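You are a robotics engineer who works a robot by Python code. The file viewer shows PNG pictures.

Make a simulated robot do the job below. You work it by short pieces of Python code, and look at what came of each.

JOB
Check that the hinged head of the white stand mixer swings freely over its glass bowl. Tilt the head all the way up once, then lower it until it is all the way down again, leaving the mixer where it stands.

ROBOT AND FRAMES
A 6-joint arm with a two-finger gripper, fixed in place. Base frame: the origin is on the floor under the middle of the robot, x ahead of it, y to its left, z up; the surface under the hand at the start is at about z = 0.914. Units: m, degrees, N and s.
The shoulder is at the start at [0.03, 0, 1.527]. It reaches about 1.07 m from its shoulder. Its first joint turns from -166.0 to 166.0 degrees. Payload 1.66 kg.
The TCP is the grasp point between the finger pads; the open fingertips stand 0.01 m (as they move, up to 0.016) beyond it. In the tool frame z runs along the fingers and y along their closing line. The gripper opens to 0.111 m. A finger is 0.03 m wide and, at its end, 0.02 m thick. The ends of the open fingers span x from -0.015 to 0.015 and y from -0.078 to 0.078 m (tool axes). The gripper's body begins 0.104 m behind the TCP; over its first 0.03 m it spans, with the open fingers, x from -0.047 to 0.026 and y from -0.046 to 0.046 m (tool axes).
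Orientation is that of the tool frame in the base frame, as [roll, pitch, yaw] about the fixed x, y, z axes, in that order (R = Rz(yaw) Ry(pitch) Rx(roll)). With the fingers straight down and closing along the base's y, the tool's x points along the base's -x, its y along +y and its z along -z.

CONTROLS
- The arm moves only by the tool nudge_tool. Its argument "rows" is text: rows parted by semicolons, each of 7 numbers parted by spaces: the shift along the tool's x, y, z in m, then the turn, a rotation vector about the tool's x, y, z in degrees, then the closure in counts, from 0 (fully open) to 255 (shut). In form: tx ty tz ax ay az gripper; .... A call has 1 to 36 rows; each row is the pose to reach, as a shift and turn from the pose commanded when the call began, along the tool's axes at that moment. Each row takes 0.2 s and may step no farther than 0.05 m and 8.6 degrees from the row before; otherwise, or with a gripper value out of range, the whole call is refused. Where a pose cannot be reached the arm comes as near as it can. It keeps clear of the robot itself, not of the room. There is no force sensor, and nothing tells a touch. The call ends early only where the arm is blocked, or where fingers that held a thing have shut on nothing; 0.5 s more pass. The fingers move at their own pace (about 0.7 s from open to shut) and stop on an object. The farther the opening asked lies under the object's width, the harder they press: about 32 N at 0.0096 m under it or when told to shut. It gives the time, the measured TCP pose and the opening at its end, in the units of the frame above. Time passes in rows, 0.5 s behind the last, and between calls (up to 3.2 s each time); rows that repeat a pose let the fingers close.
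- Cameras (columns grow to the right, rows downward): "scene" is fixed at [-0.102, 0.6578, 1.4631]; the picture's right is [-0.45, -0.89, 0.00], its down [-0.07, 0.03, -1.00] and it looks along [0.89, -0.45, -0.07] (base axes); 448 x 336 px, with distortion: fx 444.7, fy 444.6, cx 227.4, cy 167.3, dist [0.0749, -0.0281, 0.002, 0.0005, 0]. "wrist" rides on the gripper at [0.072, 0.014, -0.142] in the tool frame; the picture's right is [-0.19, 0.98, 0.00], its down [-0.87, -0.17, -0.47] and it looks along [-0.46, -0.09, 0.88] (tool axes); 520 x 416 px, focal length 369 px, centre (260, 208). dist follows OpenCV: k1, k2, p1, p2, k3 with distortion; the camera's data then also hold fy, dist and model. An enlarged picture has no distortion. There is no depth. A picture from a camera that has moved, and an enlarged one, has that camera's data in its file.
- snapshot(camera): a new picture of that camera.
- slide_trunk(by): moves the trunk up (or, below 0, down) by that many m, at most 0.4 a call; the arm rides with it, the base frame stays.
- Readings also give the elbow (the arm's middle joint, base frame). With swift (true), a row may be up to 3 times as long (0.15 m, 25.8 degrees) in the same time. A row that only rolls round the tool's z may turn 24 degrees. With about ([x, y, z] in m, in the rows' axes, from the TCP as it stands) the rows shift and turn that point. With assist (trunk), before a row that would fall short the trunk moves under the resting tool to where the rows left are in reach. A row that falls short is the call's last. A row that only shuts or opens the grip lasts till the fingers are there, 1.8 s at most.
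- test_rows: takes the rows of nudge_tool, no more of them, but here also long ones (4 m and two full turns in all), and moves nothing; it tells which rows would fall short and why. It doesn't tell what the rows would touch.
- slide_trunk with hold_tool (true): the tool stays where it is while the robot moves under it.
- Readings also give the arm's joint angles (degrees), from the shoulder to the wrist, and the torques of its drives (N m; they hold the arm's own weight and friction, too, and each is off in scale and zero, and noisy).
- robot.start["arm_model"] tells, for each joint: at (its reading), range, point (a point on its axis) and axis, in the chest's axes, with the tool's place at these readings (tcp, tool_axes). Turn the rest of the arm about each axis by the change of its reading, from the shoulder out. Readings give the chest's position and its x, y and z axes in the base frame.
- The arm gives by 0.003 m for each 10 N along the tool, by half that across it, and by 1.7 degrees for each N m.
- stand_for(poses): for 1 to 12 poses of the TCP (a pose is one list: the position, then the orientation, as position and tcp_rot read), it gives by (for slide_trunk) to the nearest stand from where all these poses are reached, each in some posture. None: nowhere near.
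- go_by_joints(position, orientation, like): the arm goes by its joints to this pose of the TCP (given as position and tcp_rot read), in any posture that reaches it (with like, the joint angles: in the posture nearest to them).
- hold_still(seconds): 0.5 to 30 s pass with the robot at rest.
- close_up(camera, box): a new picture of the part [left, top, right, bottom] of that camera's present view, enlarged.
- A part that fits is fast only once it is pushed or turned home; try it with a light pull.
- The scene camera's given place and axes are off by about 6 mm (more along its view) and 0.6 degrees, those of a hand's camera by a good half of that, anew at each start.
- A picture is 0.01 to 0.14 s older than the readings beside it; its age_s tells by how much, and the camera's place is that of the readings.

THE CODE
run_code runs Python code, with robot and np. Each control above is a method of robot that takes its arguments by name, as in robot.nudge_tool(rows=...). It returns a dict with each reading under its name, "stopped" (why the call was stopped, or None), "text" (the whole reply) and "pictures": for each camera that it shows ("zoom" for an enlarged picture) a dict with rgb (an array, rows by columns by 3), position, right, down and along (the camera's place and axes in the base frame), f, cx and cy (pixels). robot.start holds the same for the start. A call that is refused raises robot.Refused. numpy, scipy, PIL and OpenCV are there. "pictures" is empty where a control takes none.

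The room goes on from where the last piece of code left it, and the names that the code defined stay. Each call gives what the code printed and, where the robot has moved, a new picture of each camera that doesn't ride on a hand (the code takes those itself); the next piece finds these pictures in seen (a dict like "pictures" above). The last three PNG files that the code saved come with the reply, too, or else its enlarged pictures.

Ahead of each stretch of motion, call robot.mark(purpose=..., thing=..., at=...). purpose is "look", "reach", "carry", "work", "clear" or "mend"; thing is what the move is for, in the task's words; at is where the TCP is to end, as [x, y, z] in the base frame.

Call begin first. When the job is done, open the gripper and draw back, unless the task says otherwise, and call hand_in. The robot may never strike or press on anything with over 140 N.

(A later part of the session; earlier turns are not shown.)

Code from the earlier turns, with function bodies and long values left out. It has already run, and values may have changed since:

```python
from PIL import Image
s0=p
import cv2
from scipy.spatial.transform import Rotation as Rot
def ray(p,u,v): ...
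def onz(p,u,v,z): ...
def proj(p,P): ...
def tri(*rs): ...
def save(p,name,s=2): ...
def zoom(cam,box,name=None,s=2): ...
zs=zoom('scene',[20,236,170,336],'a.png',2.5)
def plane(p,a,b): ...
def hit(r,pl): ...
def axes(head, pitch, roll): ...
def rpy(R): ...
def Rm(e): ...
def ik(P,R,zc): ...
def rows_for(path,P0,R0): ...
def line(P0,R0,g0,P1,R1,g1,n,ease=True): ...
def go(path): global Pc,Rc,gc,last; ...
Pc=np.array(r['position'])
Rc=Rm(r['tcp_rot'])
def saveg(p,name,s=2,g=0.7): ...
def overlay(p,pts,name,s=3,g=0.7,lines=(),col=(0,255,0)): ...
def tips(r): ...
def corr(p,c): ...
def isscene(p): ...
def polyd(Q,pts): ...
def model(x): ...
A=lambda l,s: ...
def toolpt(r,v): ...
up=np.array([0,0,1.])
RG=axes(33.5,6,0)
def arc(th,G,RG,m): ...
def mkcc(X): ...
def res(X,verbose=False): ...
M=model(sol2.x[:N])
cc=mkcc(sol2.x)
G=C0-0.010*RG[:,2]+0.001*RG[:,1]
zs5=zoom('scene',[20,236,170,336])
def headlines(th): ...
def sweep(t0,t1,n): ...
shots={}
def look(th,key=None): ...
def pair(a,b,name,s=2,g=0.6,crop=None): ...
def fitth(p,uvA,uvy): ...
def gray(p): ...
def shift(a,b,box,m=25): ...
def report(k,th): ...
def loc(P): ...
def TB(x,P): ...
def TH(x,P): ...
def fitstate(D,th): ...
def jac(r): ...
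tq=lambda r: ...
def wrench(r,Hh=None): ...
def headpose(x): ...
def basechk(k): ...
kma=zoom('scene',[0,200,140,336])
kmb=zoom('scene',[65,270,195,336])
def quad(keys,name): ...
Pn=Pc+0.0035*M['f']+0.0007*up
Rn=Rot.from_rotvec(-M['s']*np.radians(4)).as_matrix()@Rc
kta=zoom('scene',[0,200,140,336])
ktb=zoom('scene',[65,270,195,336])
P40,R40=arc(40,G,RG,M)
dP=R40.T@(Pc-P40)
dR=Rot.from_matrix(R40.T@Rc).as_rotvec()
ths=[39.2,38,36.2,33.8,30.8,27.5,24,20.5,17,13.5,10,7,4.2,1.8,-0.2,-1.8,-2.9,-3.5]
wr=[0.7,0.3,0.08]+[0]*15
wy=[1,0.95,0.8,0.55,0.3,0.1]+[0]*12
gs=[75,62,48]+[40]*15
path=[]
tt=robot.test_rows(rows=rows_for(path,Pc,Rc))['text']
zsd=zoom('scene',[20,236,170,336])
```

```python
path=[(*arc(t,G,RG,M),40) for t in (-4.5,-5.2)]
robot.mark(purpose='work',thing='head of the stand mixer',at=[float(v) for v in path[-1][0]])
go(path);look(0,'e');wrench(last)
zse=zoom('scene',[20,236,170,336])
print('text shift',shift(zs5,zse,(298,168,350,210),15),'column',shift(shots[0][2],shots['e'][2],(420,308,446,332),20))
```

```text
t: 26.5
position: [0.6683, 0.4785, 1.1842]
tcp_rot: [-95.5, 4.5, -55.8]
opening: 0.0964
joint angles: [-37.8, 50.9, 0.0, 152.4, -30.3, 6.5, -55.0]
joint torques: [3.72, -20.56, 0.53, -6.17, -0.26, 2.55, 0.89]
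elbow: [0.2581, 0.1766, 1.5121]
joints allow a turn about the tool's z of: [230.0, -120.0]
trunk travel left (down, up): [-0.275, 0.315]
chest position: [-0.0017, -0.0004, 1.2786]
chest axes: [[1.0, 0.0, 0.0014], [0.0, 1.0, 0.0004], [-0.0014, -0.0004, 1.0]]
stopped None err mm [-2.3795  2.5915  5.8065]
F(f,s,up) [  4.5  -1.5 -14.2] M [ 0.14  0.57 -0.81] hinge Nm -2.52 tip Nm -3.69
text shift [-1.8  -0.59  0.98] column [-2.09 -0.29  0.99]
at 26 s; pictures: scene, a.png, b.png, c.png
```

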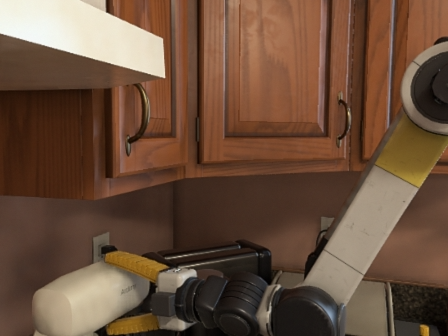

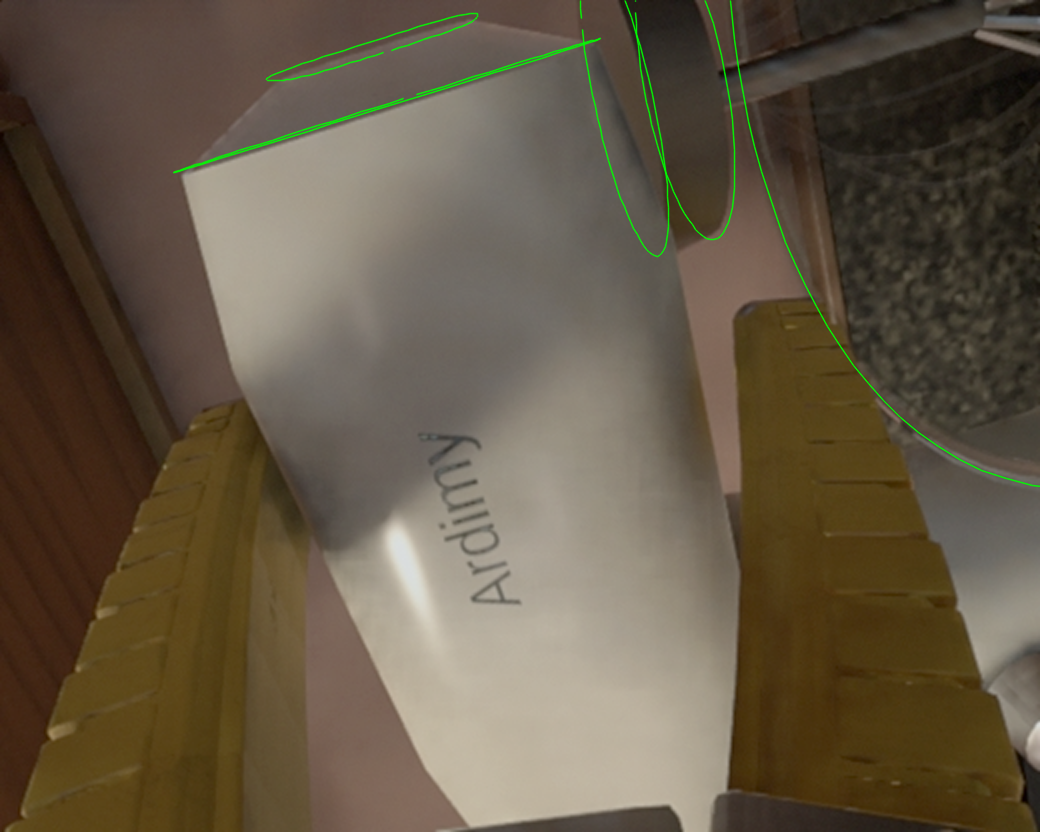

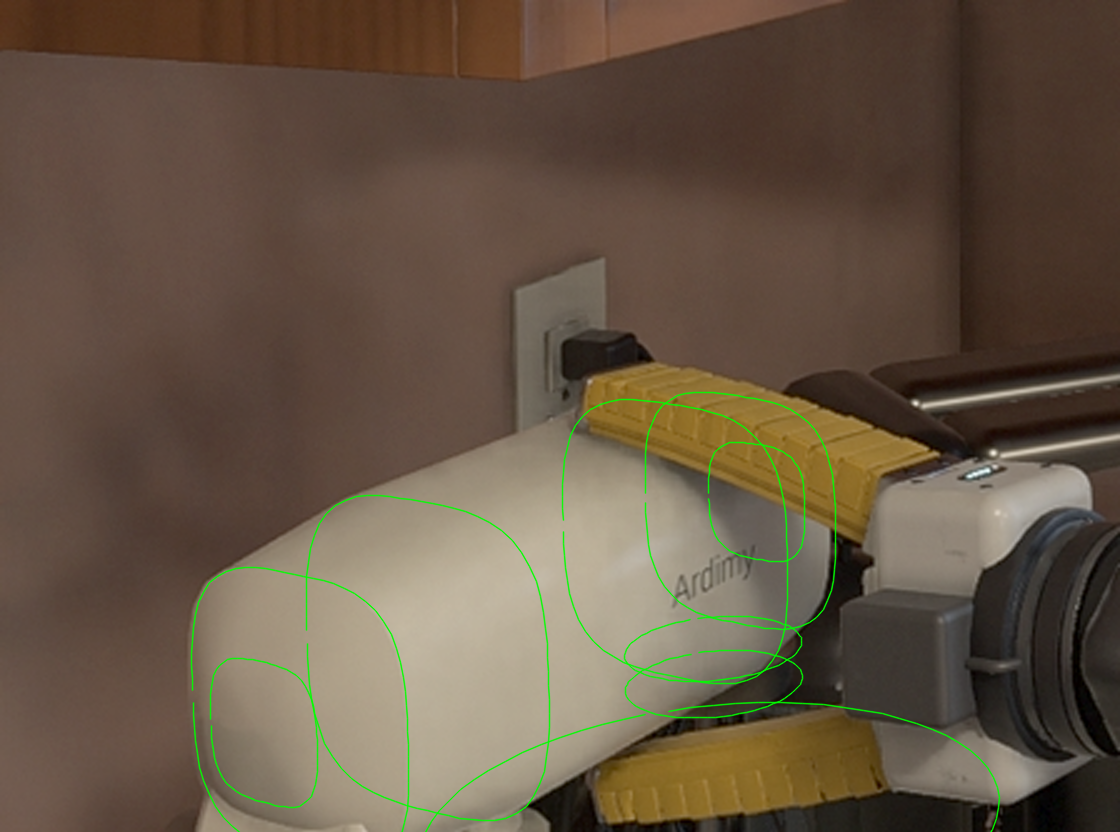

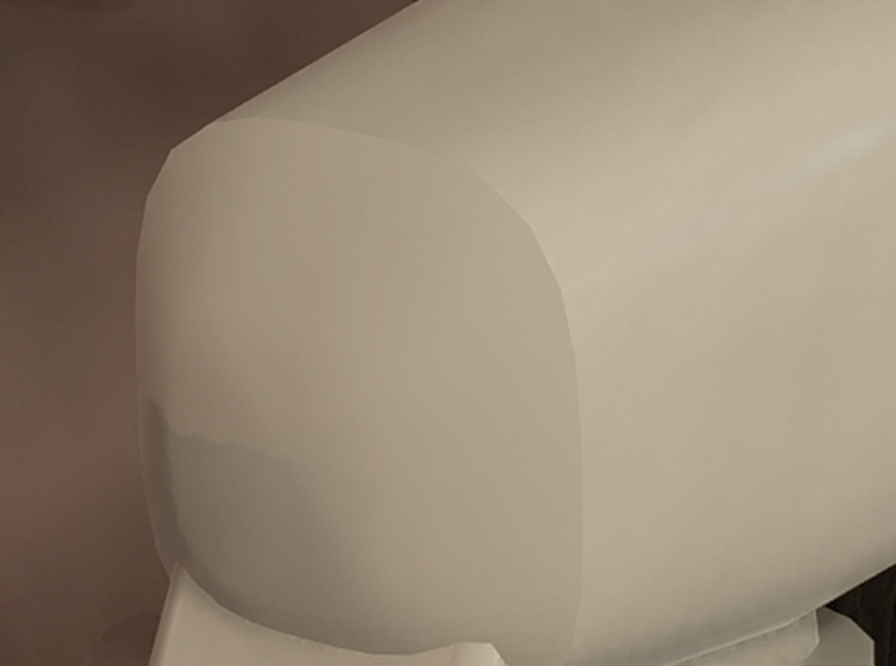

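```python
RE=axes(32.5,20,0);PE=G-0.21*RE[:,2]
Pm=G-0.11*RG[:,2]
path=[(*arc(-2.5,G,RG,M),0),(G,RG,0)]
rv=Rot.from_matrix(RG.T@RE).as_rotvec()
for i in range(1,11):
    s=i/10;s=0.2*s+0.8*(3*s*s-2*s**3)
    path.append(((1-s)**2*G+2*s*(1-s)*Pm+s*s*PE,RG@Rot.from_rotvec(rv*s*s).as_matrix(),0))
tt=robot.test_rows(rows=rows_for(path,Pc,Rc))['text'];print(tt)
assert 'every row' in tt
robot.mark(purpose='clear',thing='head of the stand mixer',at=[float(v) for v in PE])
go(path)
wf=robot.snapshot(camera='wrist')['pictures']['wrist'];overlay(cc(wf),[M['H']-M['pin']*M['s']],'a.png',2.5,lines=headlines(0))
zsf=zoom('scene',[20,236,170,336]);pair(zs,zsf,'b.png',1.3)
print('text shift',shift(zs,zsf,(298,168,350,210),15))
sf=robot.snapshot(camera='scene')['pictures']['scene'];pair(s0,sf,'c.png',2.5,crop=(0,200,448,336))
```

```text
every row is in reach
t: 29.2
position: [0.502, 0.3734, 1.2609]
tcp_rot: [-109.9, 0.0, -57.6]
opening: 0.1105
joint angles: [-42.2, 13.6, 0.0, 148.5, -25.3, 22.1, -62.9]
joint torques: [-0.41, -13.43, 0.55, -9.21, -0.56, -1.41, 0.12]
elbow: [0.096, 0.0608, 1.6376]
joints allow a turn about the tool's z of: [230.0, -110.0]
trunk travel left (down, up): [-0.275, 0.315]
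chest position: [0.0006, 0.0004, 1.2784]
chest axes: [[1.0, 0.0, 0.0001], [0.0, 1.0, -0.0001], [-0.0001, 0.0001, 1.0]]
stopped None err mm [-0.1188  0.6812 -0.8683]
text shift [-1.94 -0.52  0.97]
at 29 s; pictures: scene, a.png, b.png, c.png
```

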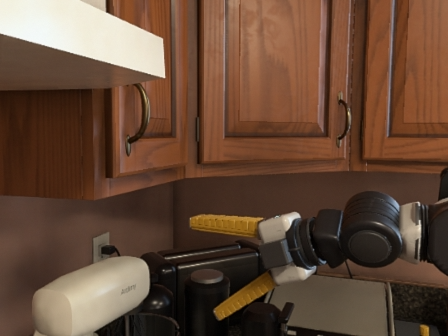

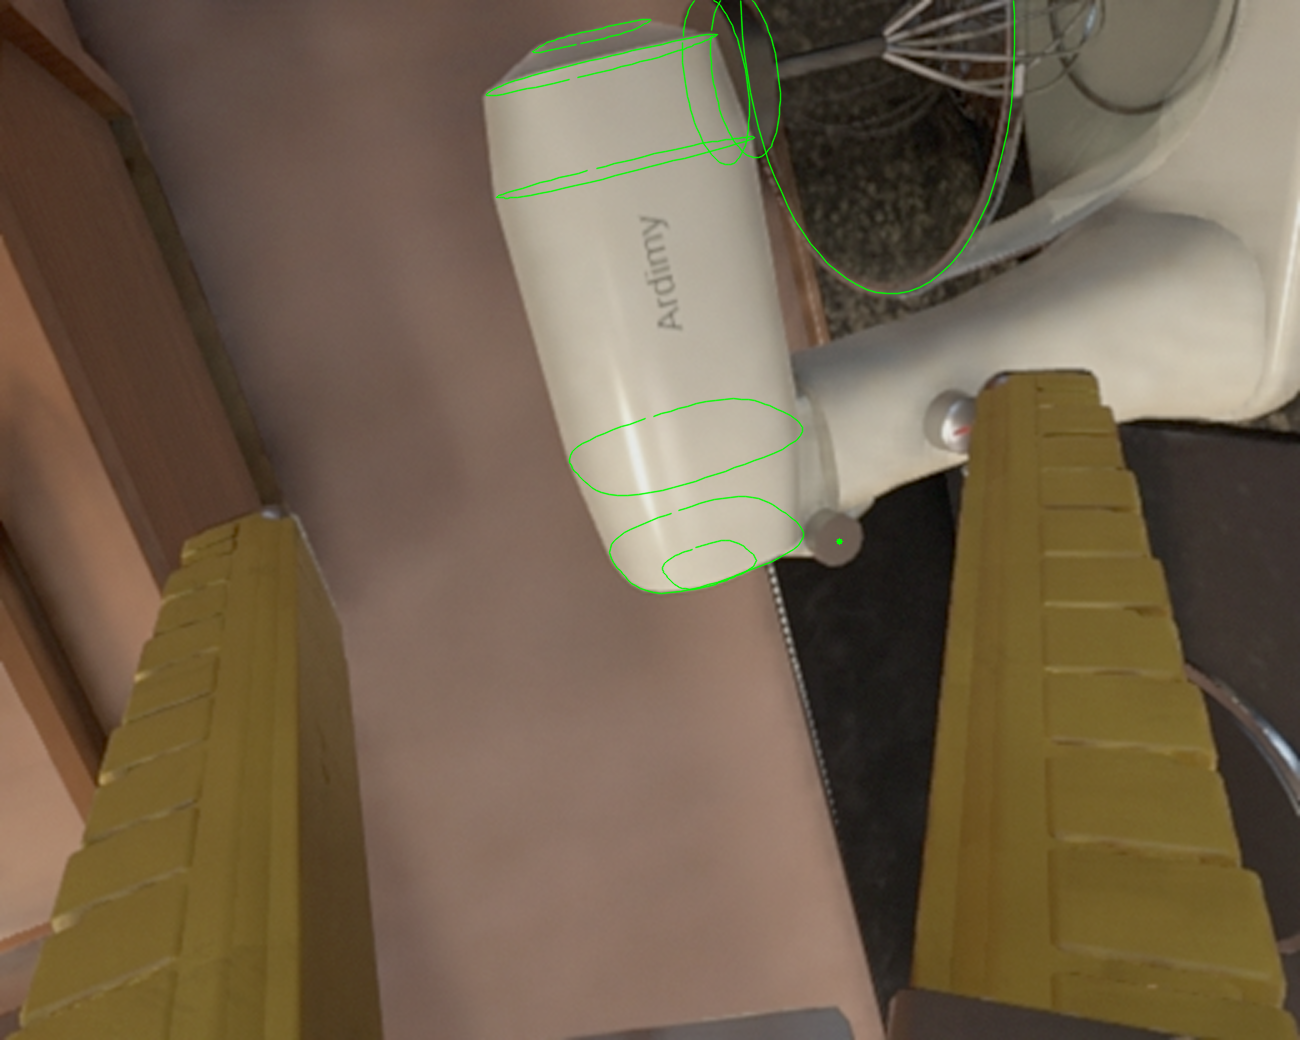

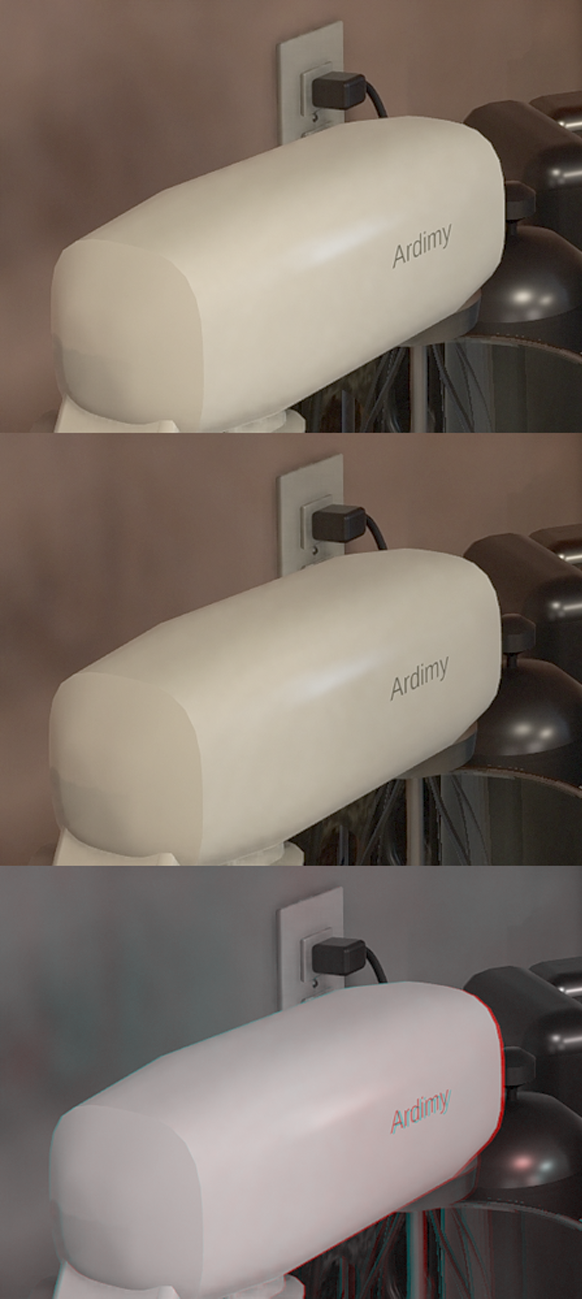

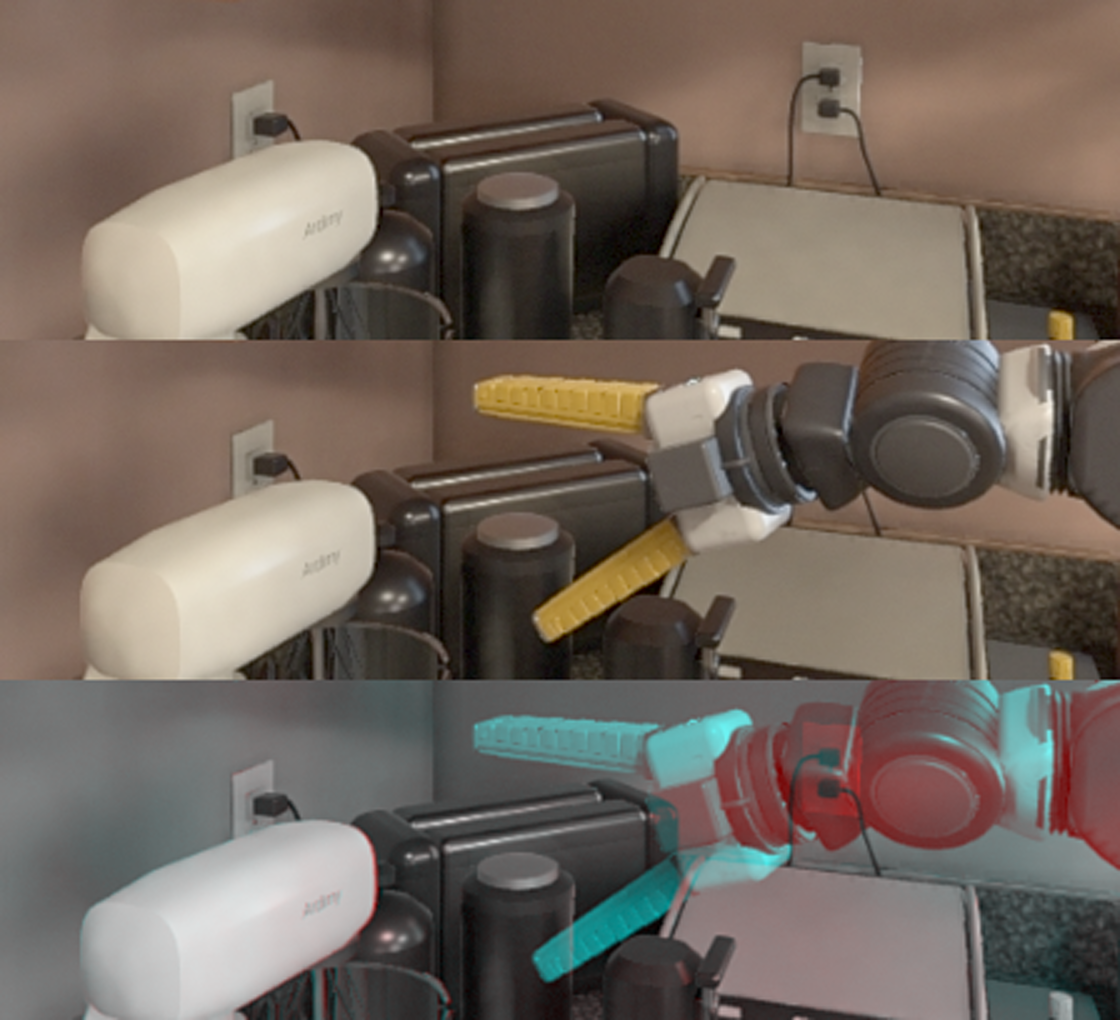

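Request:
hand_in()

```text
Handed in.
```

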